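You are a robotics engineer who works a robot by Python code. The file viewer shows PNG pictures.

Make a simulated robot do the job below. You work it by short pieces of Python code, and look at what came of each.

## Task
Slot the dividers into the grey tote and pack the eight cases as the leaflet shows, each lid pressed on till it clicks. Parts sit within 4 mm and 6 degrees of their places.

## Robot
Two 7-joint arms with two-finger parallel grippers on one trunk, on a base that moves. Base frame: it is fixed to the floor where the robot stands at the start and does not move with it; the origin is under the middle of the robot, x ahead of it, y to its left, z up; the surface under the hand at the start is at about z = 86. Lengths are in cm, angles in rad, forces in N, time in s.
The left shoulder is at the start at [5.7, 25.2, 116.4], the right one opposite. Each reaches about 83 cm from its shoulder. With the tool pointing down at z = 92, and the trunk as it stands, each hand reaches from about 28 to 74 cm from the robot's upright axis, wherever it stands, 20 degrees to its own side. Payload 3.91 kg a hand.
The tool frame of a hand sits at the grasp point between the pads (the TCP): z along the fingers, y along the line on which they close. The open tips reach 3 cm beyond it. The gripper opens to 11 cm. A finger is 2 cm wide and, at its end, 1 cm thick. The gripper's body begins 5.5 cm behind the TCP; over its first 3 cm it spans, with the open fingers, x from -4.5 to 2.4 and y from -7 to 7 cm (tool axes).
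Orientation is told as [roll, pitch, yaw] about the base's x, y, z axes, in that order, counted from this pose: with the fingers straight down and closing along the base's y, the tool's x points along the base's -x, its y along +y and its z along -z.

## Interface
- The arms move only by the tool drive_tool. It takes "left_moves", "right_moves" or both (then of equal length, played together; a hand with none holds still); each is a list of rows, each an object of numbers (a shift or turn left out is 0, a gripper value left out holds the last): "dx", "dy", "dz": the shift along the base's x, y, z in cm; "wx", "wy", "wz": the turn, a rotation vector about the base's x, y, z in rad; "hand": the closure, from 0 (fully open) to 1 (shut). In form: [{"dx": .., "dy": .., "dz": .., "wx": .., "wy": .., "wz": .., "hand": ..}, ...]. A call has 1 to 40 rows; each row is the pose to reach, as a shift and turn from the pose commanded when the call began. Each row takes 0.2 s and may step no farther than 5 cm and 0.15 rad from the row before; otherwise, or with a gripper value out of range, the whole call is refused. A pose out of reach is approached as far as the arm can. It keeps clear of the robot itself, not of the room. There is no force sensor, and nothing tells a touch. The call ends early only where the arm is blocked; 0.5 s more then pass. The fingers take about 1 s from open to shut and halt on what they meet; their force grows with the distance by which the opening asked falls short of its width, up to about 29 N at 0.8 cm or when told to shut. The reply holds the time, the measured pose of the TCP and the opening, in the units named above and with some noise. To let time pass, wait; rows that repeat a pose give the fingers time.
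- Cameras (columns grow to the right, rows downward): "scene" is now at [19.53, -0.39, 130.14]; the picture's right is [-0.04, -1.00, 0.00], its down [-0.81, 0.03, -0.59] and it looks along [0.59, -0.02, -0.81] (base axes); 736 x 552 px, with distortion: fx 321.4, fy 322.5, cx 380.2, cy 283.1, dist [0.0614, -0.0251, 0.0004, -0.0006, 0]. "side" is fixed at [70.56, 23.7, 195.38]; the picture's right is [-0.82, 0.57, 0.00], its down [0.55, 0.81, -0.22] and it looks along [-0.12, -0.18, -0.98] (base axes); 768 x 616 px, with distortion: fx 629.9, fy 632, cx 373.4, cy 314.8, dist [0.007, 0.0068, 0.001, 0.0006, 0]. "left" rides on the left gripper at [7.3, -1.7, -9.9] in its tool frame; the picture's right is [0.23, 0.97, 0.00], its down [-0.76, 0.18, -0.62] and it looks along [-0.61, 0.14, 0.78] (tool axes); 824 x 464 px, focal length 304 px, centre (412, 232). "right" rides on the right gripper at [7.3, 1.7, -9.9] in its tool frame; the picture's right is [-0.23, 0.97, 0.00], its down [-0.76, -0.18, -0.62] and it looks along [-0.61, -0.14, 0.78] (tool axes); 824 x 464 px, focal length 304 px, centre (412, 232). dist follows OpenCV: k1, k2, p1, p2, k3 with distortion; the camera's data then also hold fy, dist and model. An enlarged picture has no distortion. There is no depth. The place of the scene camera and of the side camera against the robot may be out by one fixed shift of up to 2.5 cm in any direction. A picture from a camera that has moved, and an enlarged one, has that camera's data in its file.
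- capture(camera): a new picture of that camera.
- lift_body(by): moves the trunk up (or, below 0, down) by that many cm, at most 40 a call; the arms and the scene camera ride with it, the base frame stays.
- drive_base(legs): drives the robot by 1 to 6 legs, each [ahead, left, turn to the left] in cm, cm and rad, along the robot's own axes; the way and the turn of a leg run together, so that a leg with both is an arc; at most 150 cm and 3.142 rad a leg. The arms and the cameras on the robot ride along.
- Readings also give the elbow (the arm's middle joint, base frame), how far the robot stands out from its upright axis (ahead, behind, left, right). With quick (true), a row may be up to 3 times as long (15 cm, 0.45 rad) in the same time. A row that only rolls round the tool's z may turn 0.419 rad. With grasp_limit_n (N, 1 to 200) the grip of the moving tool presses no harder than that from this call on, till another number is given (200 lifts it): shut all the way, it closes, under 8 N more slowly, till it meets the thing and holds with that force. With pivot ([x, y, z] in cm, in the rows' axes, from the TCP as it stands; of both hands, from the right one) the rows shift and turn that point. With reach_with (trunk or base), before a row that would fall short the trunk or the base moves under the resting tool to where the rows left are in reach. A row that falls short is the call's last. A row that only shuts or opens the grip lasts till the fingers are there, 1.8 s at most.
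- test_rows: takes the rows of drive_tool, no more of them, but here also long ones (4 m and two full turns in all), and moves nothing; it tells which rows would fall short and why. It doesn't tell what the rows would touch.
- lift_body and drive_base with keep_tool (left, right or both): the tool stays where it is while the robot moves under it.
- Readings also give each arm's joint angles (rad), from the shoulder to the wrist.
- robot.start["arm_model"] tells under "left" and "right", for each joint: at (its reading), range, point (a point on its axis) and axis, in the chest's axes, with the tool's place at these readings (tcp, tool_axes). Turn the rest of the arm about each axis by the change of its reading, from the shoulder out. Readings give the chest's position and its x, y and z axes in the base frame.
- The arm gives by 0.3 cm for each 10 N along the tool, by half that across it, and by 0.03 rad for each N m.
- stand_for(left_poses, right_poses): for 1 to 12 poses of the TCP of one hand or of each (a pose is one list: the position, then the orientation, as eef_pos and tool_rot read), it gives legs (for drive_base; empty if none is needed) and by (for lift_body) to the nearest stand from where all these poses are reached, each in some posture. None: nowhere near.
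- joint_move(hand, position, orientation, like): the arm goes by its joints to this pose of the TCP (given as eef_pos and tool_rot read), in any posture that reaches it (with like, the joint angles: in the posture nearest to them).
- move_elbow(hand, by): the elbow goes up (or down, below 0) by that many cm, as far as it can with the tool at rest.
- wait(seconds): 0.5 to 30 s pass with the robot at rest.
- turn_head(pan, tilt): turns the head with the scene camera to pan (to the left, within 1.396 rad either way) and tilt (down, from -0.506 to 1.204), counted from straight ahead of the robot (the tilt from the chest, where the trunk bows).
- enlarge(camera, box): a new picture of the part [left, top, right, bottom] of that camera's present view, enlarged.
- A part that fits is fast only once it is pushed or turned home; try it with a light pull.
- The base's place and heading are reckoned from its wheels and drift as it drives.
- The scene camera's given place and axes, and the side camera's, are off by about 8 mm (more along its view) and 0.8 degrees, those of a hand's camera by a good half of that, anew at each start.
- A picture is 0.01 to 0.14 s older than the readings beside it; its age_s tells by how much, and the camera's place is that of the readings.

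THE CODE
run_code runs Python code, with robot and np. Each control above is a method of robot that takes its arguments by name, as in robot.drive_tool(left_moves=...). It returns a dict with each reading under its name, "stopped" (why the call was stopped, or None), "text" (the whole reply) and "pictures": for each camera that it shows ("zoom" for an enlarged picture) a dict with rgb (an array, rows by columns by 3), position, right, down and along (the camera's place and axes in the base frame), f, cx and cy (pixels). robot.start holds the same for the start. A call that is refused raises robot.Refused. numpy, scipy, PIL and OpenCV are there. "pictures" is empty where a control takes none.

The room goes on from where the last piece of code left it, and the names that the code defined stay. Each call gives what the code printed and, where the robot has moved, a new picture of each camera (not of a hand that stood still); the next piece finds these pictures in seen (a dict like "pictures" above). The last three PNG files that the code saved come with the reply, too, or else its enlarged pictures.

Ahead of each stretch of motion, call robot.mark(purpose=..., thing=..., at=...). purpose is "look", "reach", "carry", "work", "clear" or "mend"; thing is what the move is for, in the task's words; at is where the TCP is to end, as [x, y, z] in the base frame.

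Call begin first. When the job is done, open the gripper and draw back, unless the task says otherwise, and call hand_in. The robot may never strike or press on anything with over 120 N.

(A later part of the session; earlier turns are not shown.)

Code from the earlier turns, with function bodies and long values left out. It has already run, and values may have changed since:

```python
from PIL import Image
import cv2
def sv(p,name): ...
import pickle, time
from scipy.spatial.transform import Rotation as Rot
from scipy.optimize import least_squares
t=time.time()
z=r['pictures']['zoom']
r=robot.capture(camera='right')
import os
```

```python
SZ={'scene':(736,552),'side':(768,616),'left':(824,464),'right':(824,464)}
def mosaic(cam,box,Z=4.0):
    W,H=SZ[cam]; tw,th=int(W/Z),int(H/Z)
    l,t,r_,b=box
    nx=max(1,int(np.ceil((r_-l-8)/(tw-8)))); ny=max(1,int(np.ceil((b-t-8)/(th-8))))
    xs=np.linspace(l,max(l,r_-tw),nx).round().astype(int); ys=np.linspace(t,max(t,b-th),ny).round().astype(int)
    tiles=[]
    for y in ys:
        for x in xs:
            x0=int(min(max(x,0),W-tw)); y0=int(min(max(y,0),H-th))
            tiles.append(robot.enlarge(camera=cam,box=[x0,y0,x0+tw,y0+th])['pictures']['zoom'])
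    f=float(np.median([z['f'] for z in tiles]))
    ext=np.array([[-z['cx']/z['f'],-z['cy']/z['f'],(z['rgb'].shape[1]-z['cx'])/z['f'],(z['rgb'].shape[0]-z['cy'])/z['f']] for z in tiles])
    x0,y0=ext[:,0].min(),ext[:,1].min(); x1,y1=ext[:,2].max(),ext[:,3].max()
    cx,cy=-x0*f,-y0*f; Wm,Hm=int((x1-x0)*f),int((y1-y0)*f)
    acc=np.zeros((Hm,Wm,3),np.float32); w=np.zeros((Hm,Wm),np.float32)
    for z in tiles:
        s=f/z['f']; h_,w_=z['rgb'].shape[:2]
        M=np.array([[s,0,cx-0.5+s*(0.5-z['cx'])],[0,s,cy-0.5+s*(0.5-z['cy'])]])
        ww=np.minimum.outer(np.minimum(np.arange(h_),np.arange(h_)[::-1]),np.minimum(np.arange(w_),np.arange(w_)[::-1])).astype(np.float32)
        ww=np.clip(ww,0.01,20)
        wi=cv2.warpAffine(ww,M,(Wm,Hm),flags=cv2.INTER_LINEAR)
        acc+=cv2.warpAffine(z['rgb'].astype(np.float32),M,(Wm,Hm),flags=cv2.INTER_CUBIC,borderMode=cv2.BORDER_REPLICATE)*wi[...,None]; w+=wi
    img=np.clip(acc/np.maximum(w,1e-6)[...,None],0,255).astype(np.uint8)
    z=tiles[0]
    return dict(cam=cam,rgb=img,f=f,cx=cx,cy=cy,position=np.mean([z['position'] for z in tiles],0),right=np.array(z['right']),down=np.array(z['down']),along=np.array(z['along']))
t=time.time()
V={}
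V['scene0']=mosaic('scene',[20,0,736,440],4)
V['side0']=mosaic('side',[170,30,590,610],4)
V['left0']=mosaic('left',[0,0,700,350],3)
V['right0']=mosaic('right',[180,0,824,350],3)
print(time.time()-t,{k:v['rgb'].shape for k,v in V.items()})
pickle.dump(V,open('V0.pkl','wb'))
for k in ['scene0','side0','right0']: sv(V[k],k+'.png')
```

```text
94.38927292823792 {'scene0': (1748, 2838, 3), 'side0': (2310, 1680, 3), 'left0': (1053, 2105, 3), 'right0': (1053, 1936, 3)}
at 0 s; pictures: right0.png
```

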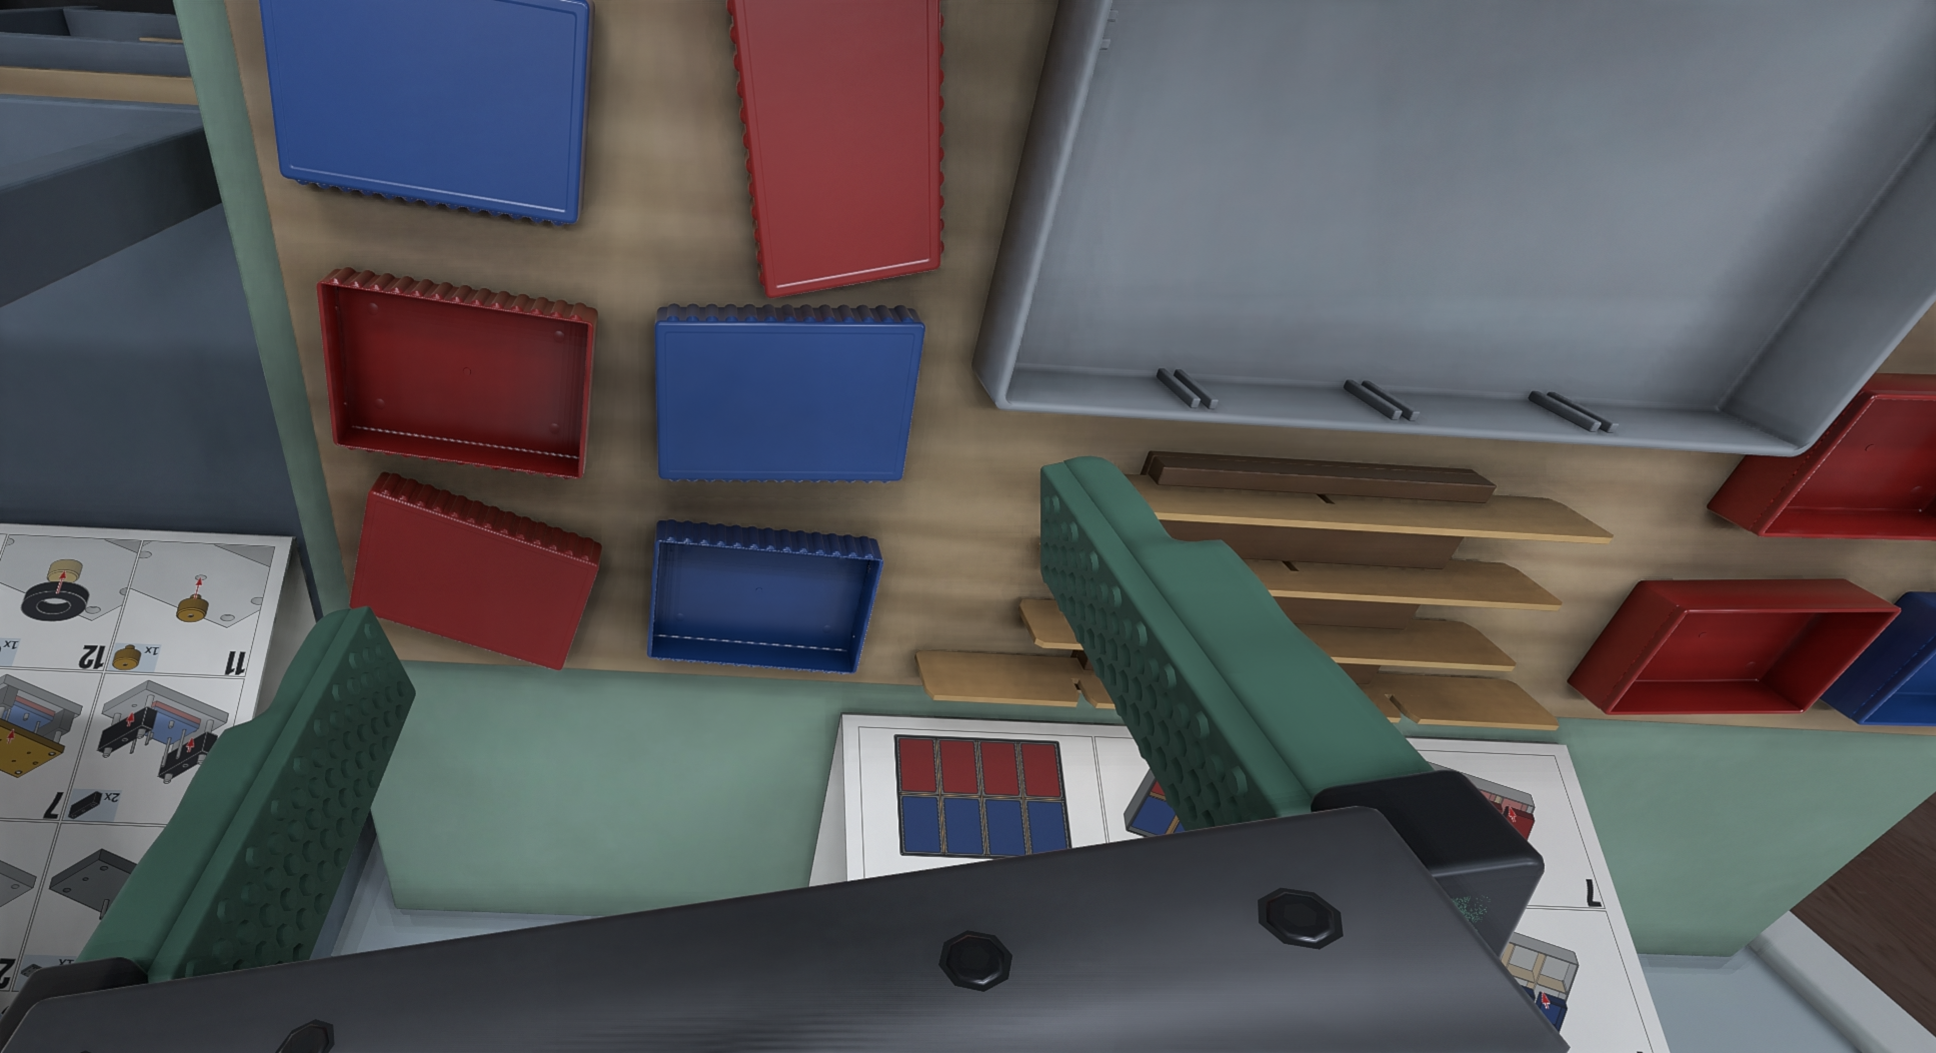

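View /workdir/runs/start0/scene0.png

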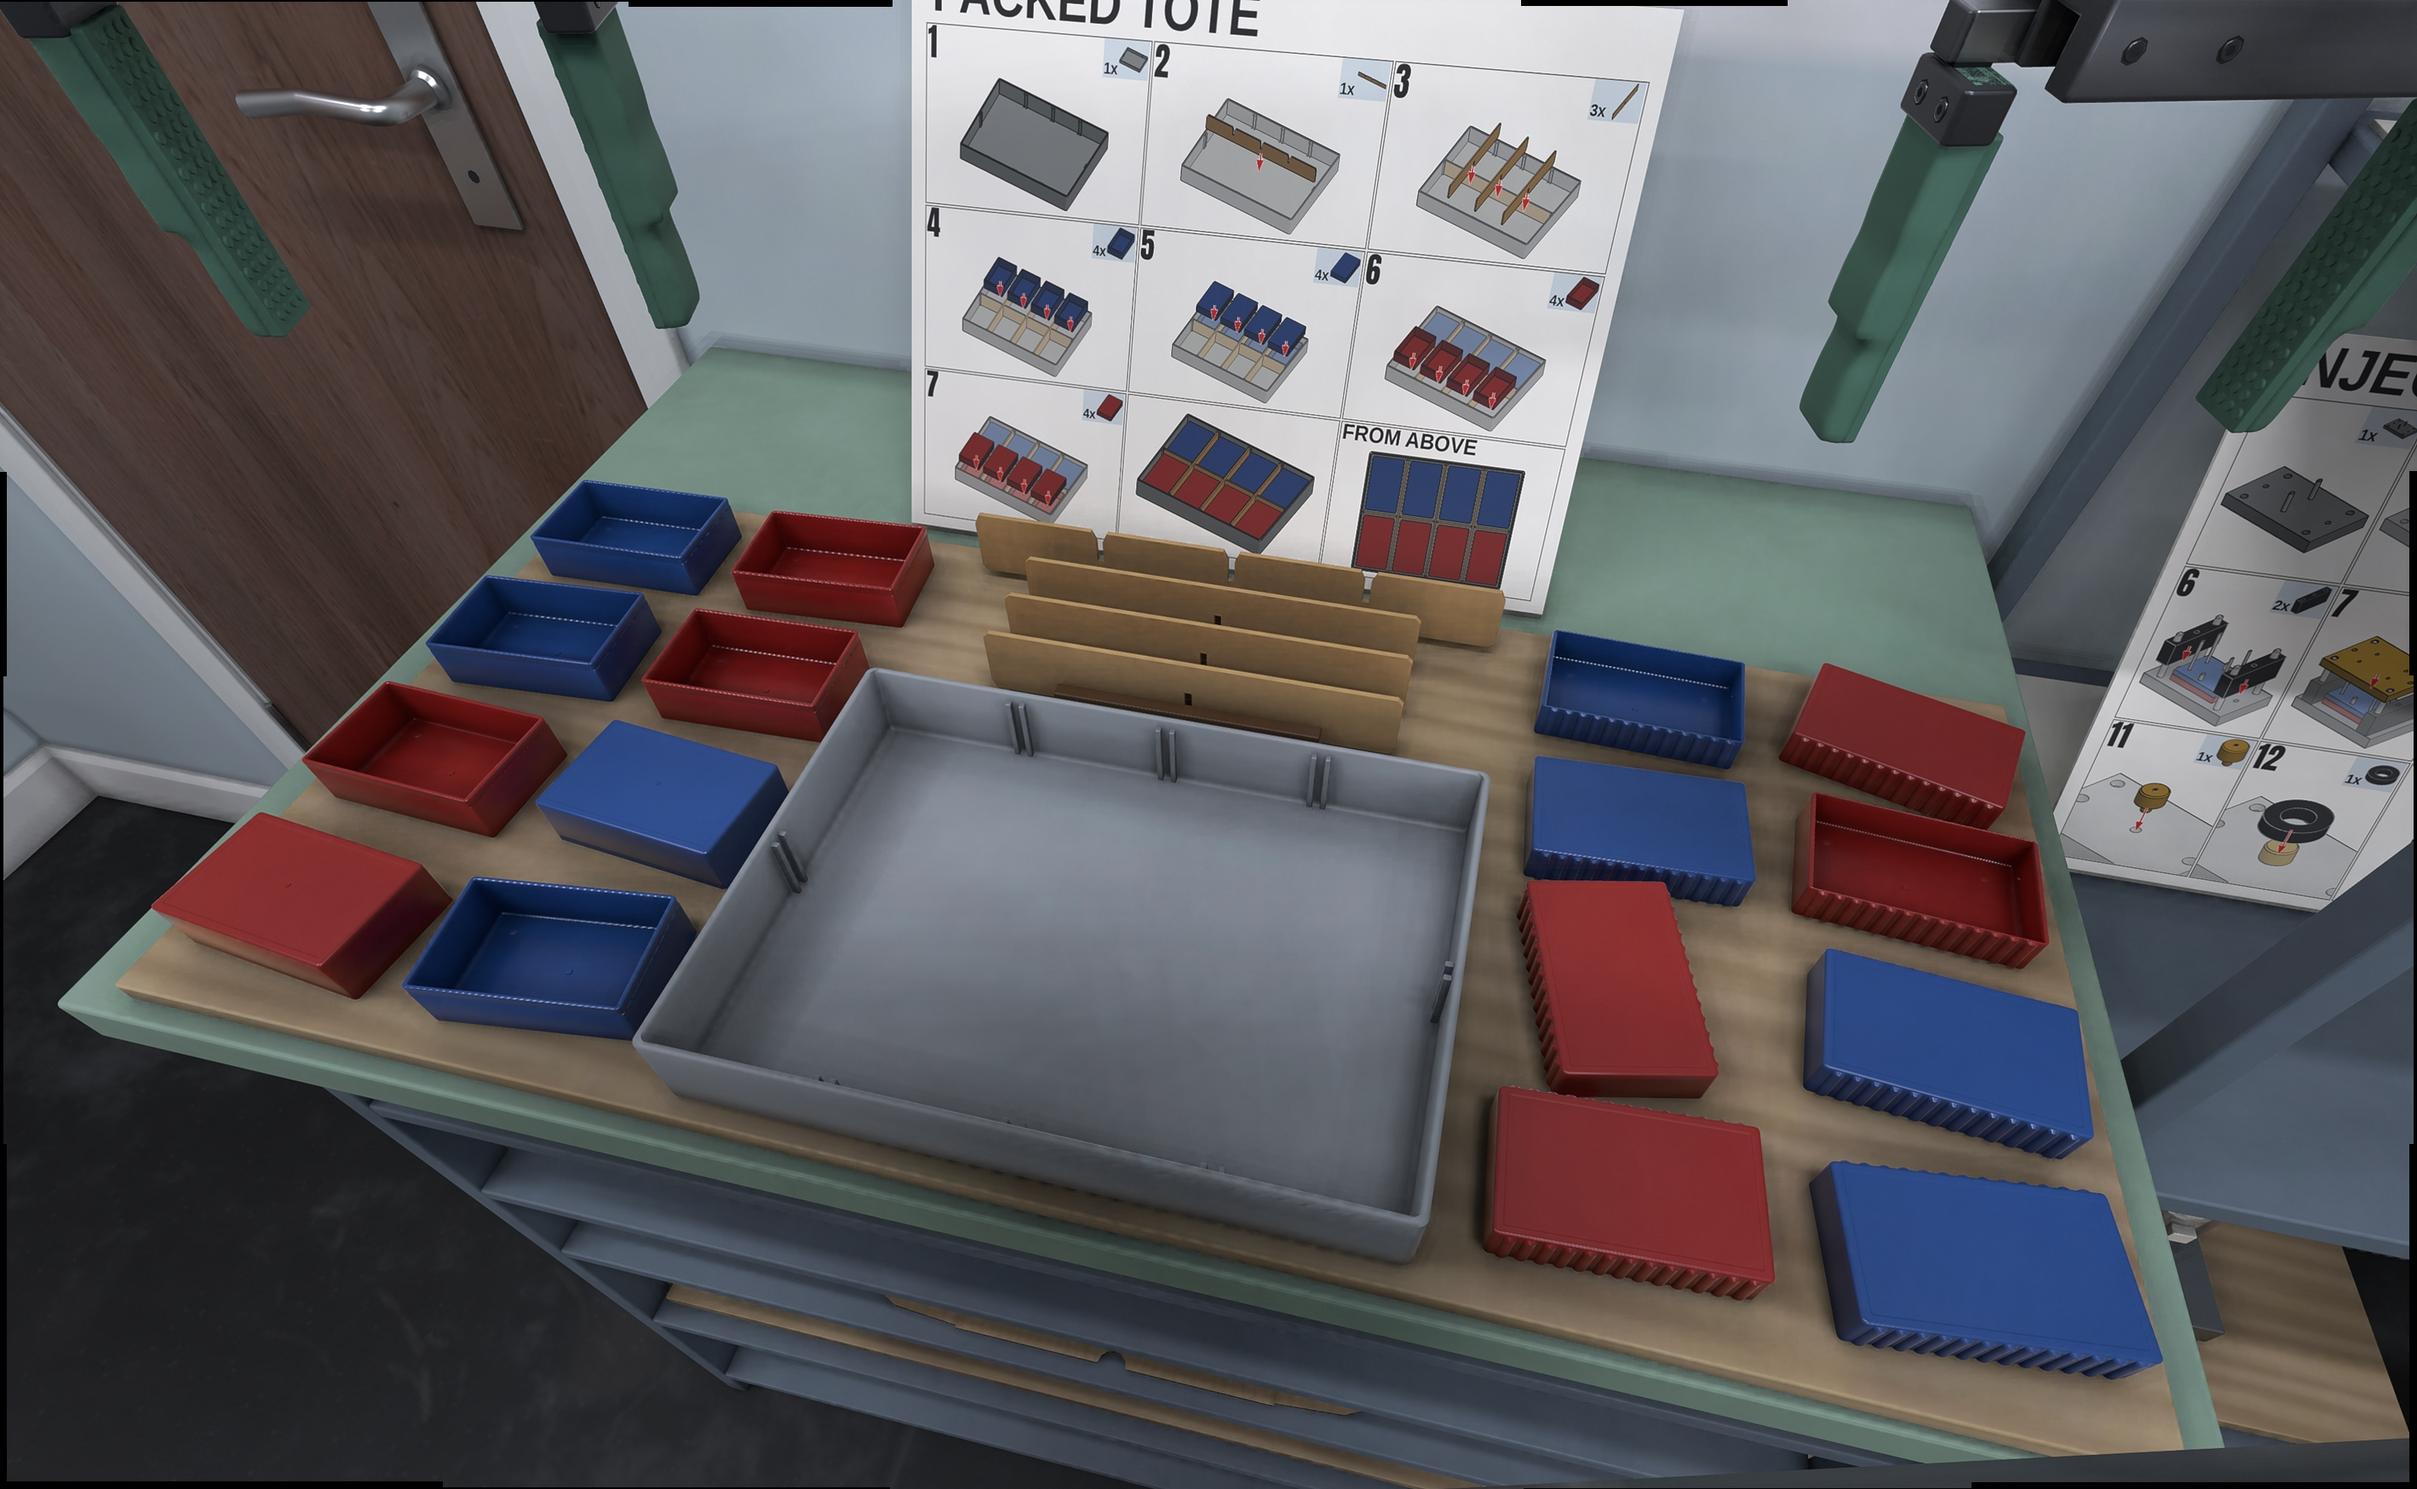

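View /workdir/runs/start0/side0.png

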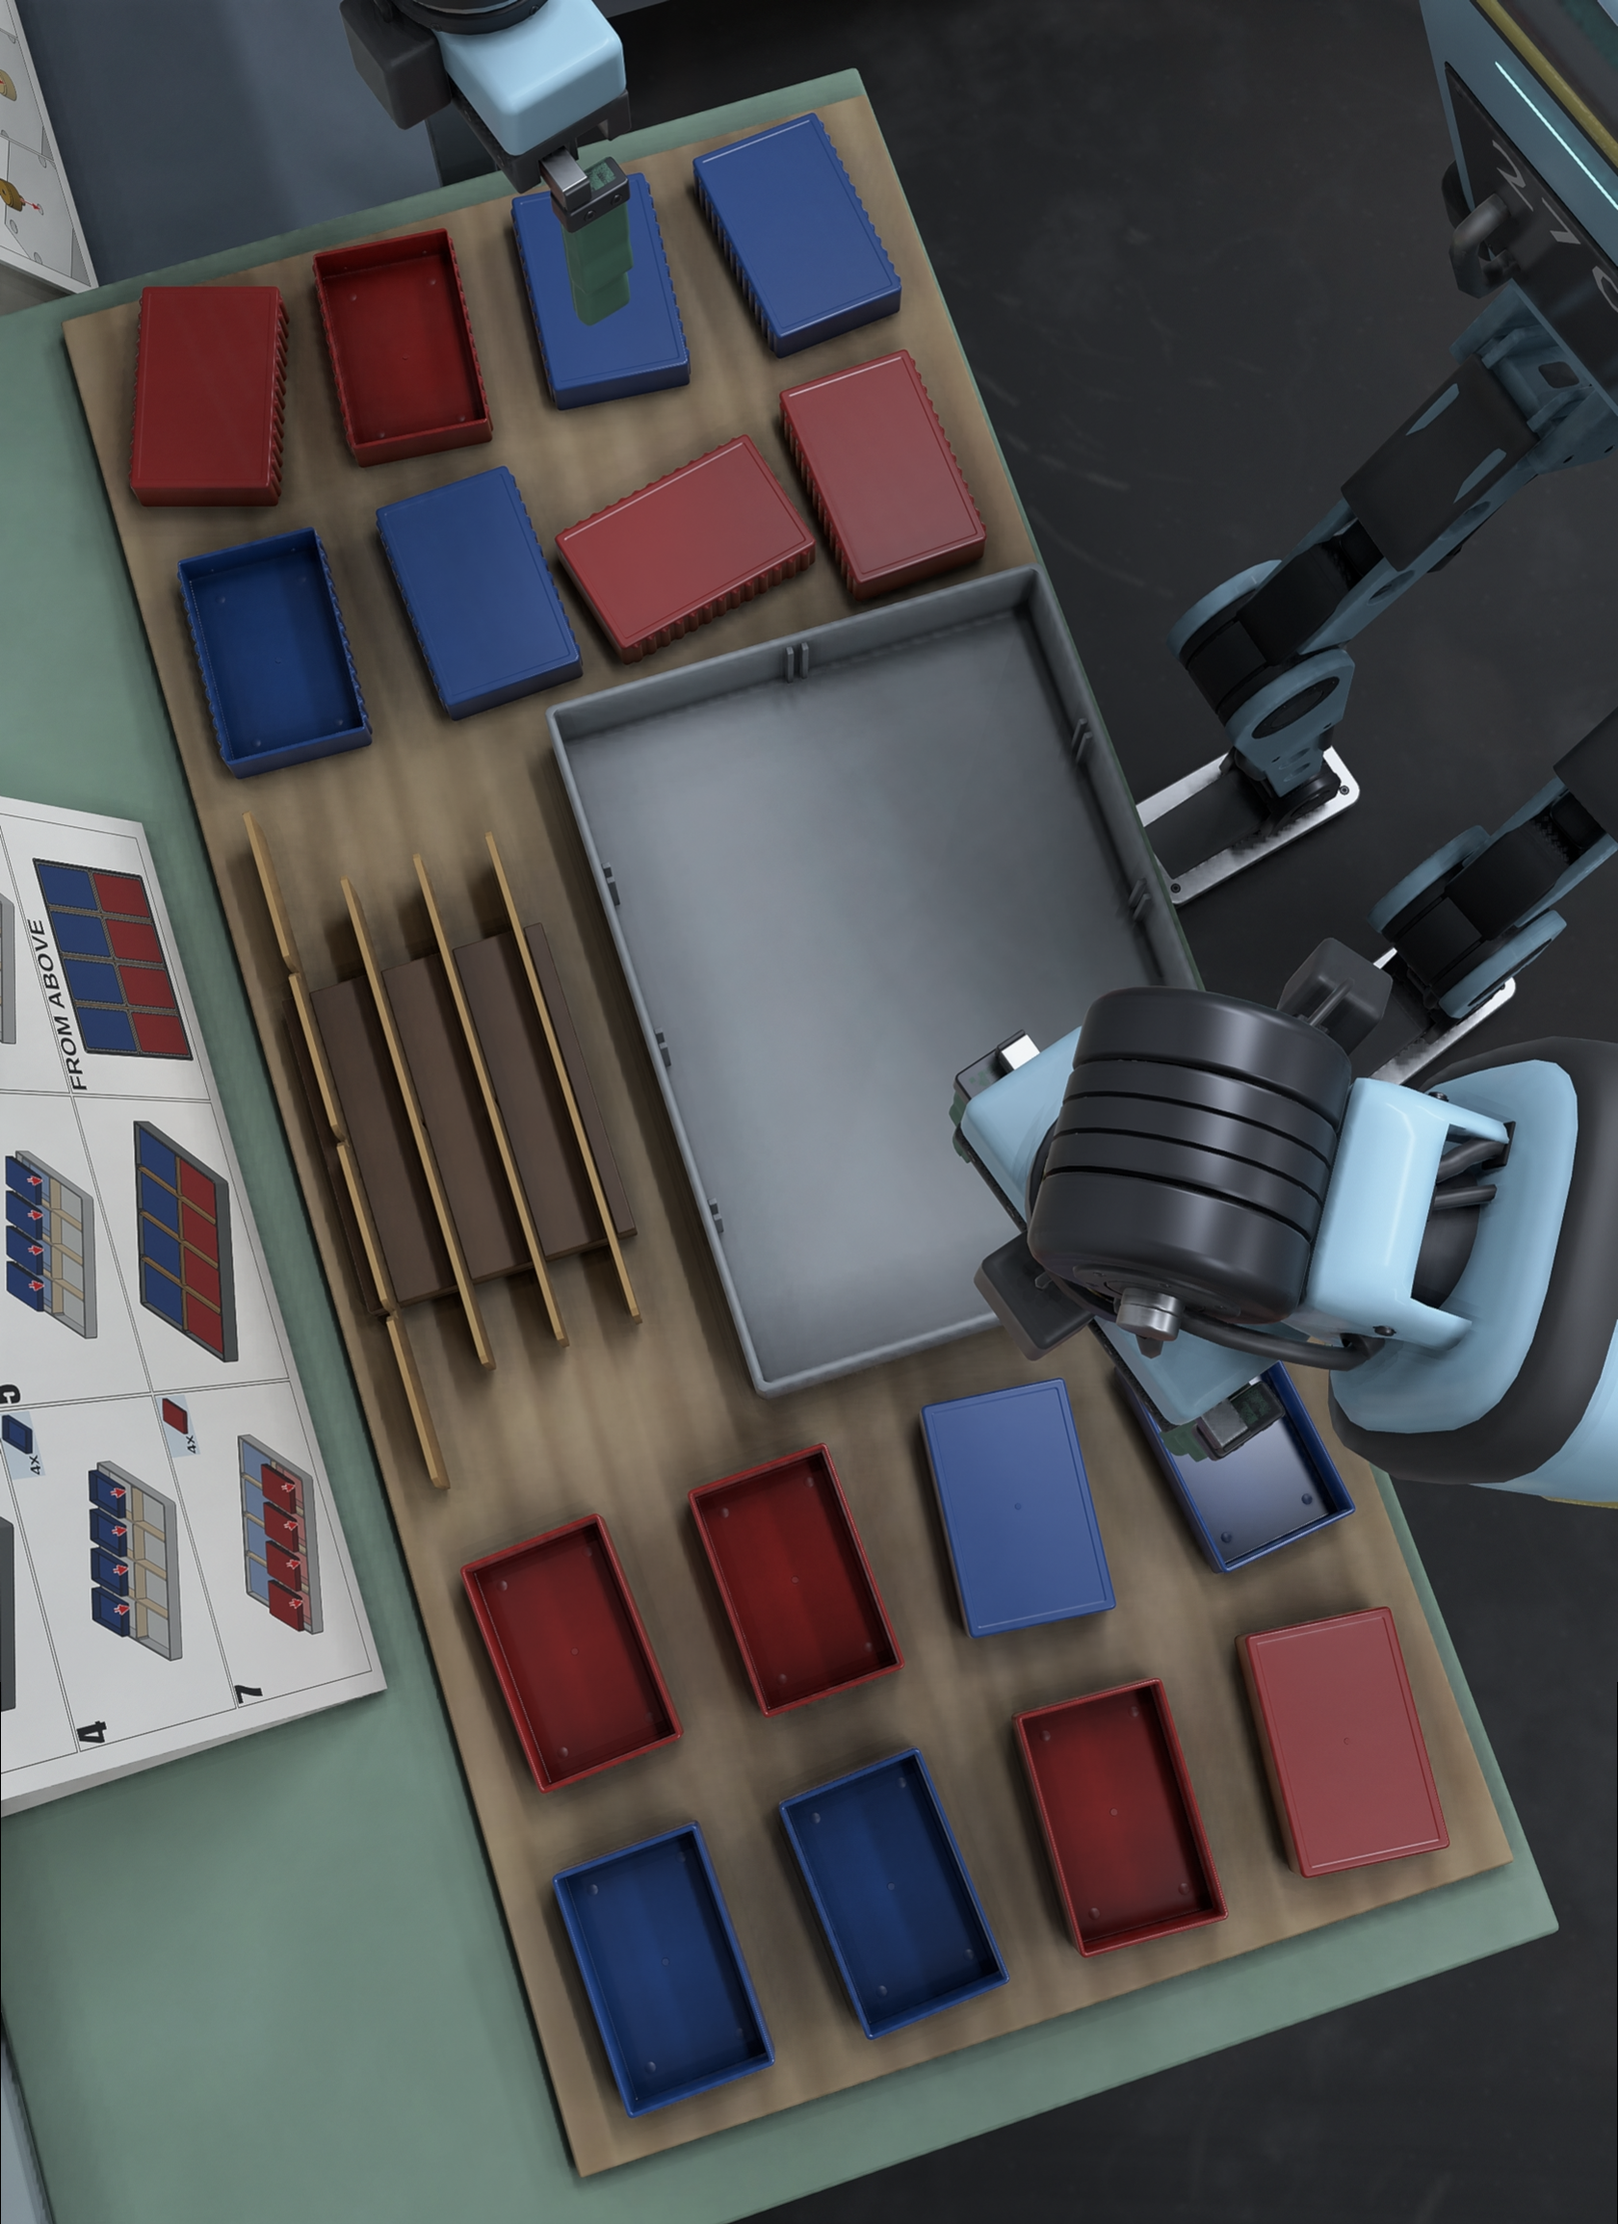

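```python
sv(V['left0'],'left0.png')
for k,v in V.items(): print(k,v['f'],v['cx'],v['cy'])
```

```text
scene0 1304.8 1425.2846791525942 1120.2575699501724
side0 2521.15 814.0650650948638 1136.0885905374296
left0 915.0 1239.0 697.7
right0 915.0 697.7 697.7
at 0 s; pictures: none, as the robot has not moved
```

View /workdir/runs/start0/left0.png

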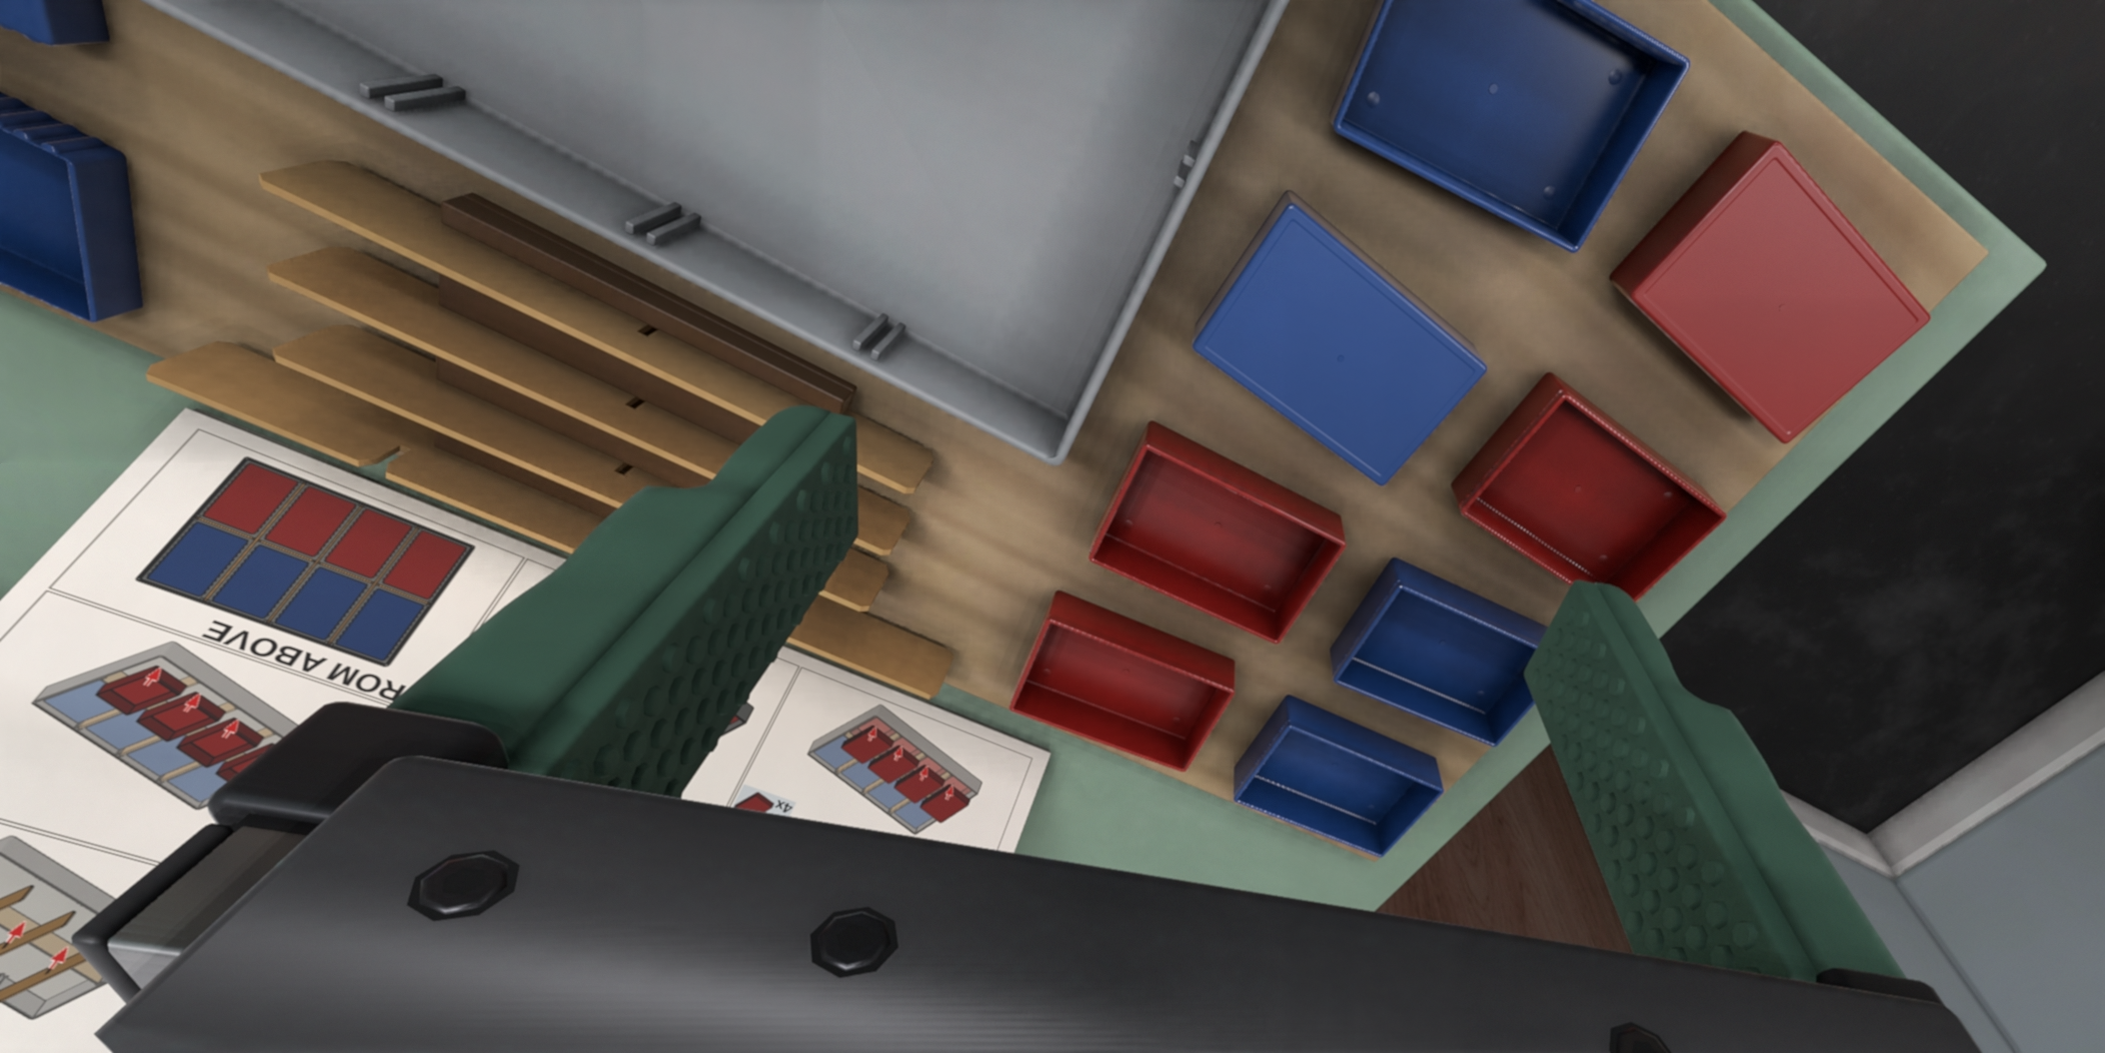

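```python
def camR(v):
    R=np.array([v['right'],v['down'],v['along']],float).T
    U,_,Vt=np.linalg.svd(R); return U@Vt
def proj(v,P,R=None,p=None):
    R=v.get('R',None) if R is None else R
    if R is None: R=camR(v)
    p=v.get('p',v['position']) if p is None else p
    q=(np.asarray(P,float)-p)@R
    return np.stack([v['cx']+v['f']*q[...,0]/q[...,2],v['cy']+v['f']*q[...,1]/q[...,2]],-1)
def ray(v,uv):
    R=v['R'] if 'R' in v else camR(v); uv=np.asarray(uv,float)
    d=np.stack([(uv[...,0]-v['cx'])/v['f'],(uv[...,1]-v['cy'])/v['f'],np.ones(uv.shape[:-1])],-1)@R.T
    return d/np.linalg.norm(d,axis=-1,keepdims=True)
def onz(v,uv,z):
    d=ray(v,uv); p=v.get('p',v['position']); return p+d*((z-p[2])/d[...,2])[...,None]
def tri(obs):
    A=np.zeros((3,3));b=np.zeros(3)
    for v,uv in obs:
        d=ray(v,uv); M=np.eye(3)-np.outer(d,d); A+=M; b+=M@v.get('p',v['position'])
    P=np.linalg.solve(A,b); return P,[np.round(proj(v,P)-uv,1) for v,uv in obs]
N=None
pick={'scene0':(2838/2455,{
'Li0':[(410,1000),(631,1026),(686,908),(481,891)],'Li1':[(543,817),(718,868),(789,775),(625,731)],'Li2':[(652,688),(827,718),(873,640),(707,618)],'Li3':[(744,579),(906,603),(943,534),(787,519)],
'Lo0':[(153,921),(325,982),(428,877),(265,825)],'Lo1':[(307,771),(474,818),(553,728),(393,692)],'Lo2':[(433,652),(602,676),(654,600),(494,585)],'Lo3':[(540,544),(693,567),(740,506),(594,488)],
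'Ri0':[(1520,1246),(1803,1301),(1787,1144),(1522,1103)],'Ri1':[(1585,1092),(1745,1094),(1694,895),(1552,895)],'Ri2':[(1556,862),(1783,895),(1772,795),(1560,768)],'Ri3':[(1566,718),(1772,753),(1772,673),(1578,641)],
'Ro0':[(1879,1345),(2197,1384),(2140,1212),(1861,1178)],'Ro1':[(1849,1085),(2127,1156),(2110,1025),(1856,963)],'Ro2':[(1837,903),(2081,961),(2069,855),(1842,806)],'Ro3':[(1822,744),(2037,814),(2057,742),(1853,674)],
'T':[(641,1057),(1451,1246),(1514,786),(884,677)],'Bd':[(117,1000),N,(2035,717),N]}),
'side0':(1680/1649,{
'Li0':[(1381,1542),N,N,(1247,1604)],'Li1':[(1137,1639),(1084,1405),(939,1434),(989,1670)],'Li2':[(921,1698),(841,1472),(701,1521),(781,1750)],'Li3':[(695,1772),(612,1544),(470,1600),(554,1828)],
'Lo0':[(1477,1883),(1417,1639),(1269,1668),(1327,1915)],'Lo1':[(1252,1954),(1184,1712),(1034,1750),(1104,1995)],'Lo2':[(1028,2022),(937,1783),(795,1839),(887,2079)],'Lo3':[(790,2103),(710,1858),(563,1914),(643,2159)],
'Ri0':[(1004,541),(924,356),(796,400),(872,588)],'Ri1':[(831,553),(762,443),(566,548),(634,663)],'Ri2':[(592,670),(517,475),(384,519),(456,717)],'Ri3':[(373,737),(320,538),(181,573),(233,778)],
'Ro0':[(918,291),(829,114),(707,158),(794,339)],'Ro1':[(702,368),(654,176),(522,203),(566,397)],'Ro2':[(496,426),(454,233),(319,258),(360,454)],'Ro3':[(276,497),(285,292),(146,292),(133,498)],
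'T':[N,(1058,574),(556,722),(775,1424)],'Bd':[(1542,1897),(880,97),(66,327),(593,2221)]}),
'right0':(1,{'Ro1':[N,N,(281,178),(578,224)],'Ro2':[(596,320),(318,283),(335,445),(583,478)],'Ro3':[(600,566),(371,490),N,(562,670)],'Ri1':[N,N,(768,297),(940,266)],'Ri2':[(924,323),(656,320),(659,479),(902,480)],'Ri3':[(882,559),(655,541),(648,657),(857,673)],'T':[N,N,(998,407),(1806,456)],'Li3':[(1900,608),(1680,611),(1609,714),(1806,712)]}),
'left0':(1,{'Li0':[(1690,64),N,(1333,126),(1577,252)],'Li1':[(1487,369),(1292,203),(1194,346),(1384,485)],'Li2':[(1345,541),(1146,441),(1089,557),(1279,642)],'Li3':[(1234,690),(1054,618),(1011,708),(1185,771)],
'Lo0':[(1930,318),(1778,142),(1626,290),(1787,442)],'Lo1':[(1725,517),(1563,389),(1461,511),N],'Lo2':[N,(1399,581),(1334,678),(1494,745)],'Lo3':[(1442,791),(1291,729),(1235,799),(1383,856)],'T':[N,N,N,(1059,465)],'Bd':[(1987,252),N,N,N]})}
names=list(pick['scene0'][1].keys())
kind={n:('base' if n in ['Li0','Li2','Li3','Lo1','Lo2','Lo3','Ri3','Ro2'] else 'lid') for n in names}; kind['T']='T';kind['Bd']='Bd'
vn=list(pick.keys())
sg=np.array([[-1,1],[-1,-1],[1,-1],[1,1]])
def corners(o):
    x,y,a,dx,dy,z=o; c,s=np.cos(a),np.sin(a); q=sg*[dx/2,dy/2]
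    return np.c_[x+c*q[:,0]-s*q[:,1],y+s*q[:,0]+c*q[:,1],np.full(4,z)]
x0=[0]*24
for n in names:
    pts=[onz(V['side0'],np.array(p)*pick['side0'][0],89) for p in pick['side0'][1][n] if p]
    m=np.mean(pts,0); x0+=[m[0],m[1],-0.25,7,11,89]
def res(x):
    r=[]
    for i,k in enumerate(vn):
        v=V[k]; d=x[6*i:6*i+6]; R=Rot.from_rotvec(d[3:]).as_matrix()@camR(v); p=v['position']+d[:3]
        for n,ps in pick[k][1].items():
            j=names.index(n); uv=proj(v,corners(x[24+6*j:30+6*j]),R,p)
            for a,b in zip(uv,ps):
                if b: r+=list((a-np.array(b)*pick[k][0])/1.5)
        r+=list(d[:3]/(1.5 if i<2 else 0.3))+list(d[3:]/(0.01 if i<2 else 0.005))
    zs=[x[24+6*j+5] for j,n in enumerate(names) if kind[n]=='base']; r+=list((np.array(zs)-np.mean(zs))/0.03)
    zs=[x[24+6*j+5] for j,n in enumerate(names) if kind[n]=='lid']; r+=list((np.array(zs)-np.mean(zs))/0.03)
    return np.array(r)
s=least_squares(res,x0,loss='soft_l1'); x=s.x
print(np.sqrt(np.mean(s.fun**2)))
for i,k in enumerate(vn):
    d=x[6*i:6*i+6]; print(k,d[:3],np.degrees(d[3:])); V[k]['R']=Rot.from_rotvec(d[3:]).as_matrix()@camR(V[k]); V[k]['p']=V[k]['position']+d[:3]
O0={}
for j,n in enumerate(names):
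    o=x[24+6*j:30+6*j]; O0[n]=o; print(n,kind[n],o[:2],round(np.degrees(o[2]),1),o[3:])
```

```text
1.2480016838821686
scene0 [-1.561 -1.093  0.508] [-0.365  0.935 -0.187]
side0 [-0.556 -0.232  0.117] [-0.234  0.164  0.227]
right0 [-0.189  0.089  0.295] [-0.662  0.58  -0.175]
left0 [ 0.337 -0.041 -0.375] [-0.52   0.258  0.592]
Li0 base [48.869 27.282] -9.5 [ 6.234 10.049 89.529]
Li1 lid [58.506 24.458] -22.5 [ 6.287  9.969 89.501]
Li2 base [68.108 21.561] -14.5 [ 6.252  9.966 89.555]
Li3 base [77.761 18.744] -12.4 [ 6.238  9.928 89.541]
Lo0 lid [52.639 40.223] -22.7 [ 6.284  9.995 89.472]
Lo1 base [62.294 37.324] -19.5 [ 6.295  9.962 89.517]
Lo2 base [71.922 34.472] -12.9 [ 6.207 10.012 89.516]
Lo3 base [81.565 31.608] -14.5 [ 6.244  9.954 89.528]
Ri0 lid [ 35.397 -19.209] -13.6 [ 6.462 10.346 89.481]
Ri1 lid [ 45.26 -21.15] -3.9 [10.531  6.544 89.427]
Ri2 lid [ 54.587 -24.804] -13.5 [ 6.559 10.484 89.441]
Ri3 base [ 64.188 -27.65 ] -17.8 [ 6.55  10.455 89.462]
Ro0 lid [ 31.594 -32.029] -10.6 [ 6.485 10.504 89.49 ]
Ro1 lid [ 41.228 -34.825] -21.1 [ 6.567 10.55  89.47 ]
Ro2 base [ 50.81  -37.638] -21.1 [ 6.569 10.493 89.513]
Ro3 lid [ 59.907 -40.666] -33.8 [ 6.567 10.526 89.466]
T T [48.949  1.992] -16.4 [23.692 32.558 91.405]
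Bd Bd [56.5   -0.332] -16.5 [41.685 89.767 86.695]
at 0 s; pictures: none, as the robot has not moved
```

```python
def zoom(cam,P,Z=6):
    W,H=SZ[cam]; c=robot.capture(camera=cam)['pictures'][cam]
    uv=P if len(P)==2 else proj(c,np.array(P,float))
    tw,th=int(round(W/Z)),int(round(H/Z))
    x0=int(np.clip(uv[0]-tw/2,0,W-tw)); y0=int(np.clip(uv[1]-th/2,0,H-th))
    z=robot.enlarge(camera=cam,box=[x0,y0,x0+tw,y0+th])['pictures']['zoom']; z['cam']=cam
    return z
def up(img,s=2): return cv2.resize(np.asarray(img),None,fx=s,fy=s,interpolation=cv2.INTER_CUBIC)
def si(img,name): Image.fromarray(np.asarray(img).astype(np.uint8)).save(name)
z1=zoom('scene',(365,195)); z2=zoom('side',(345,215)); z3=zoom('side',(280,330))
si(up(z1['rgb']),'a.png'); si(up(z2['rgb']),'b.png'); si(up(z3['rgb']),'c.png')
for z in (z1,z2,z3): print(z['f'],z['cx'],z['cy'])
```

```text
1929.6 461.4 797.8
3768.6 554.1 905.2
3768.6 942.7 219.7
at 0 s; pictures: a.png, b.png, c.png
```

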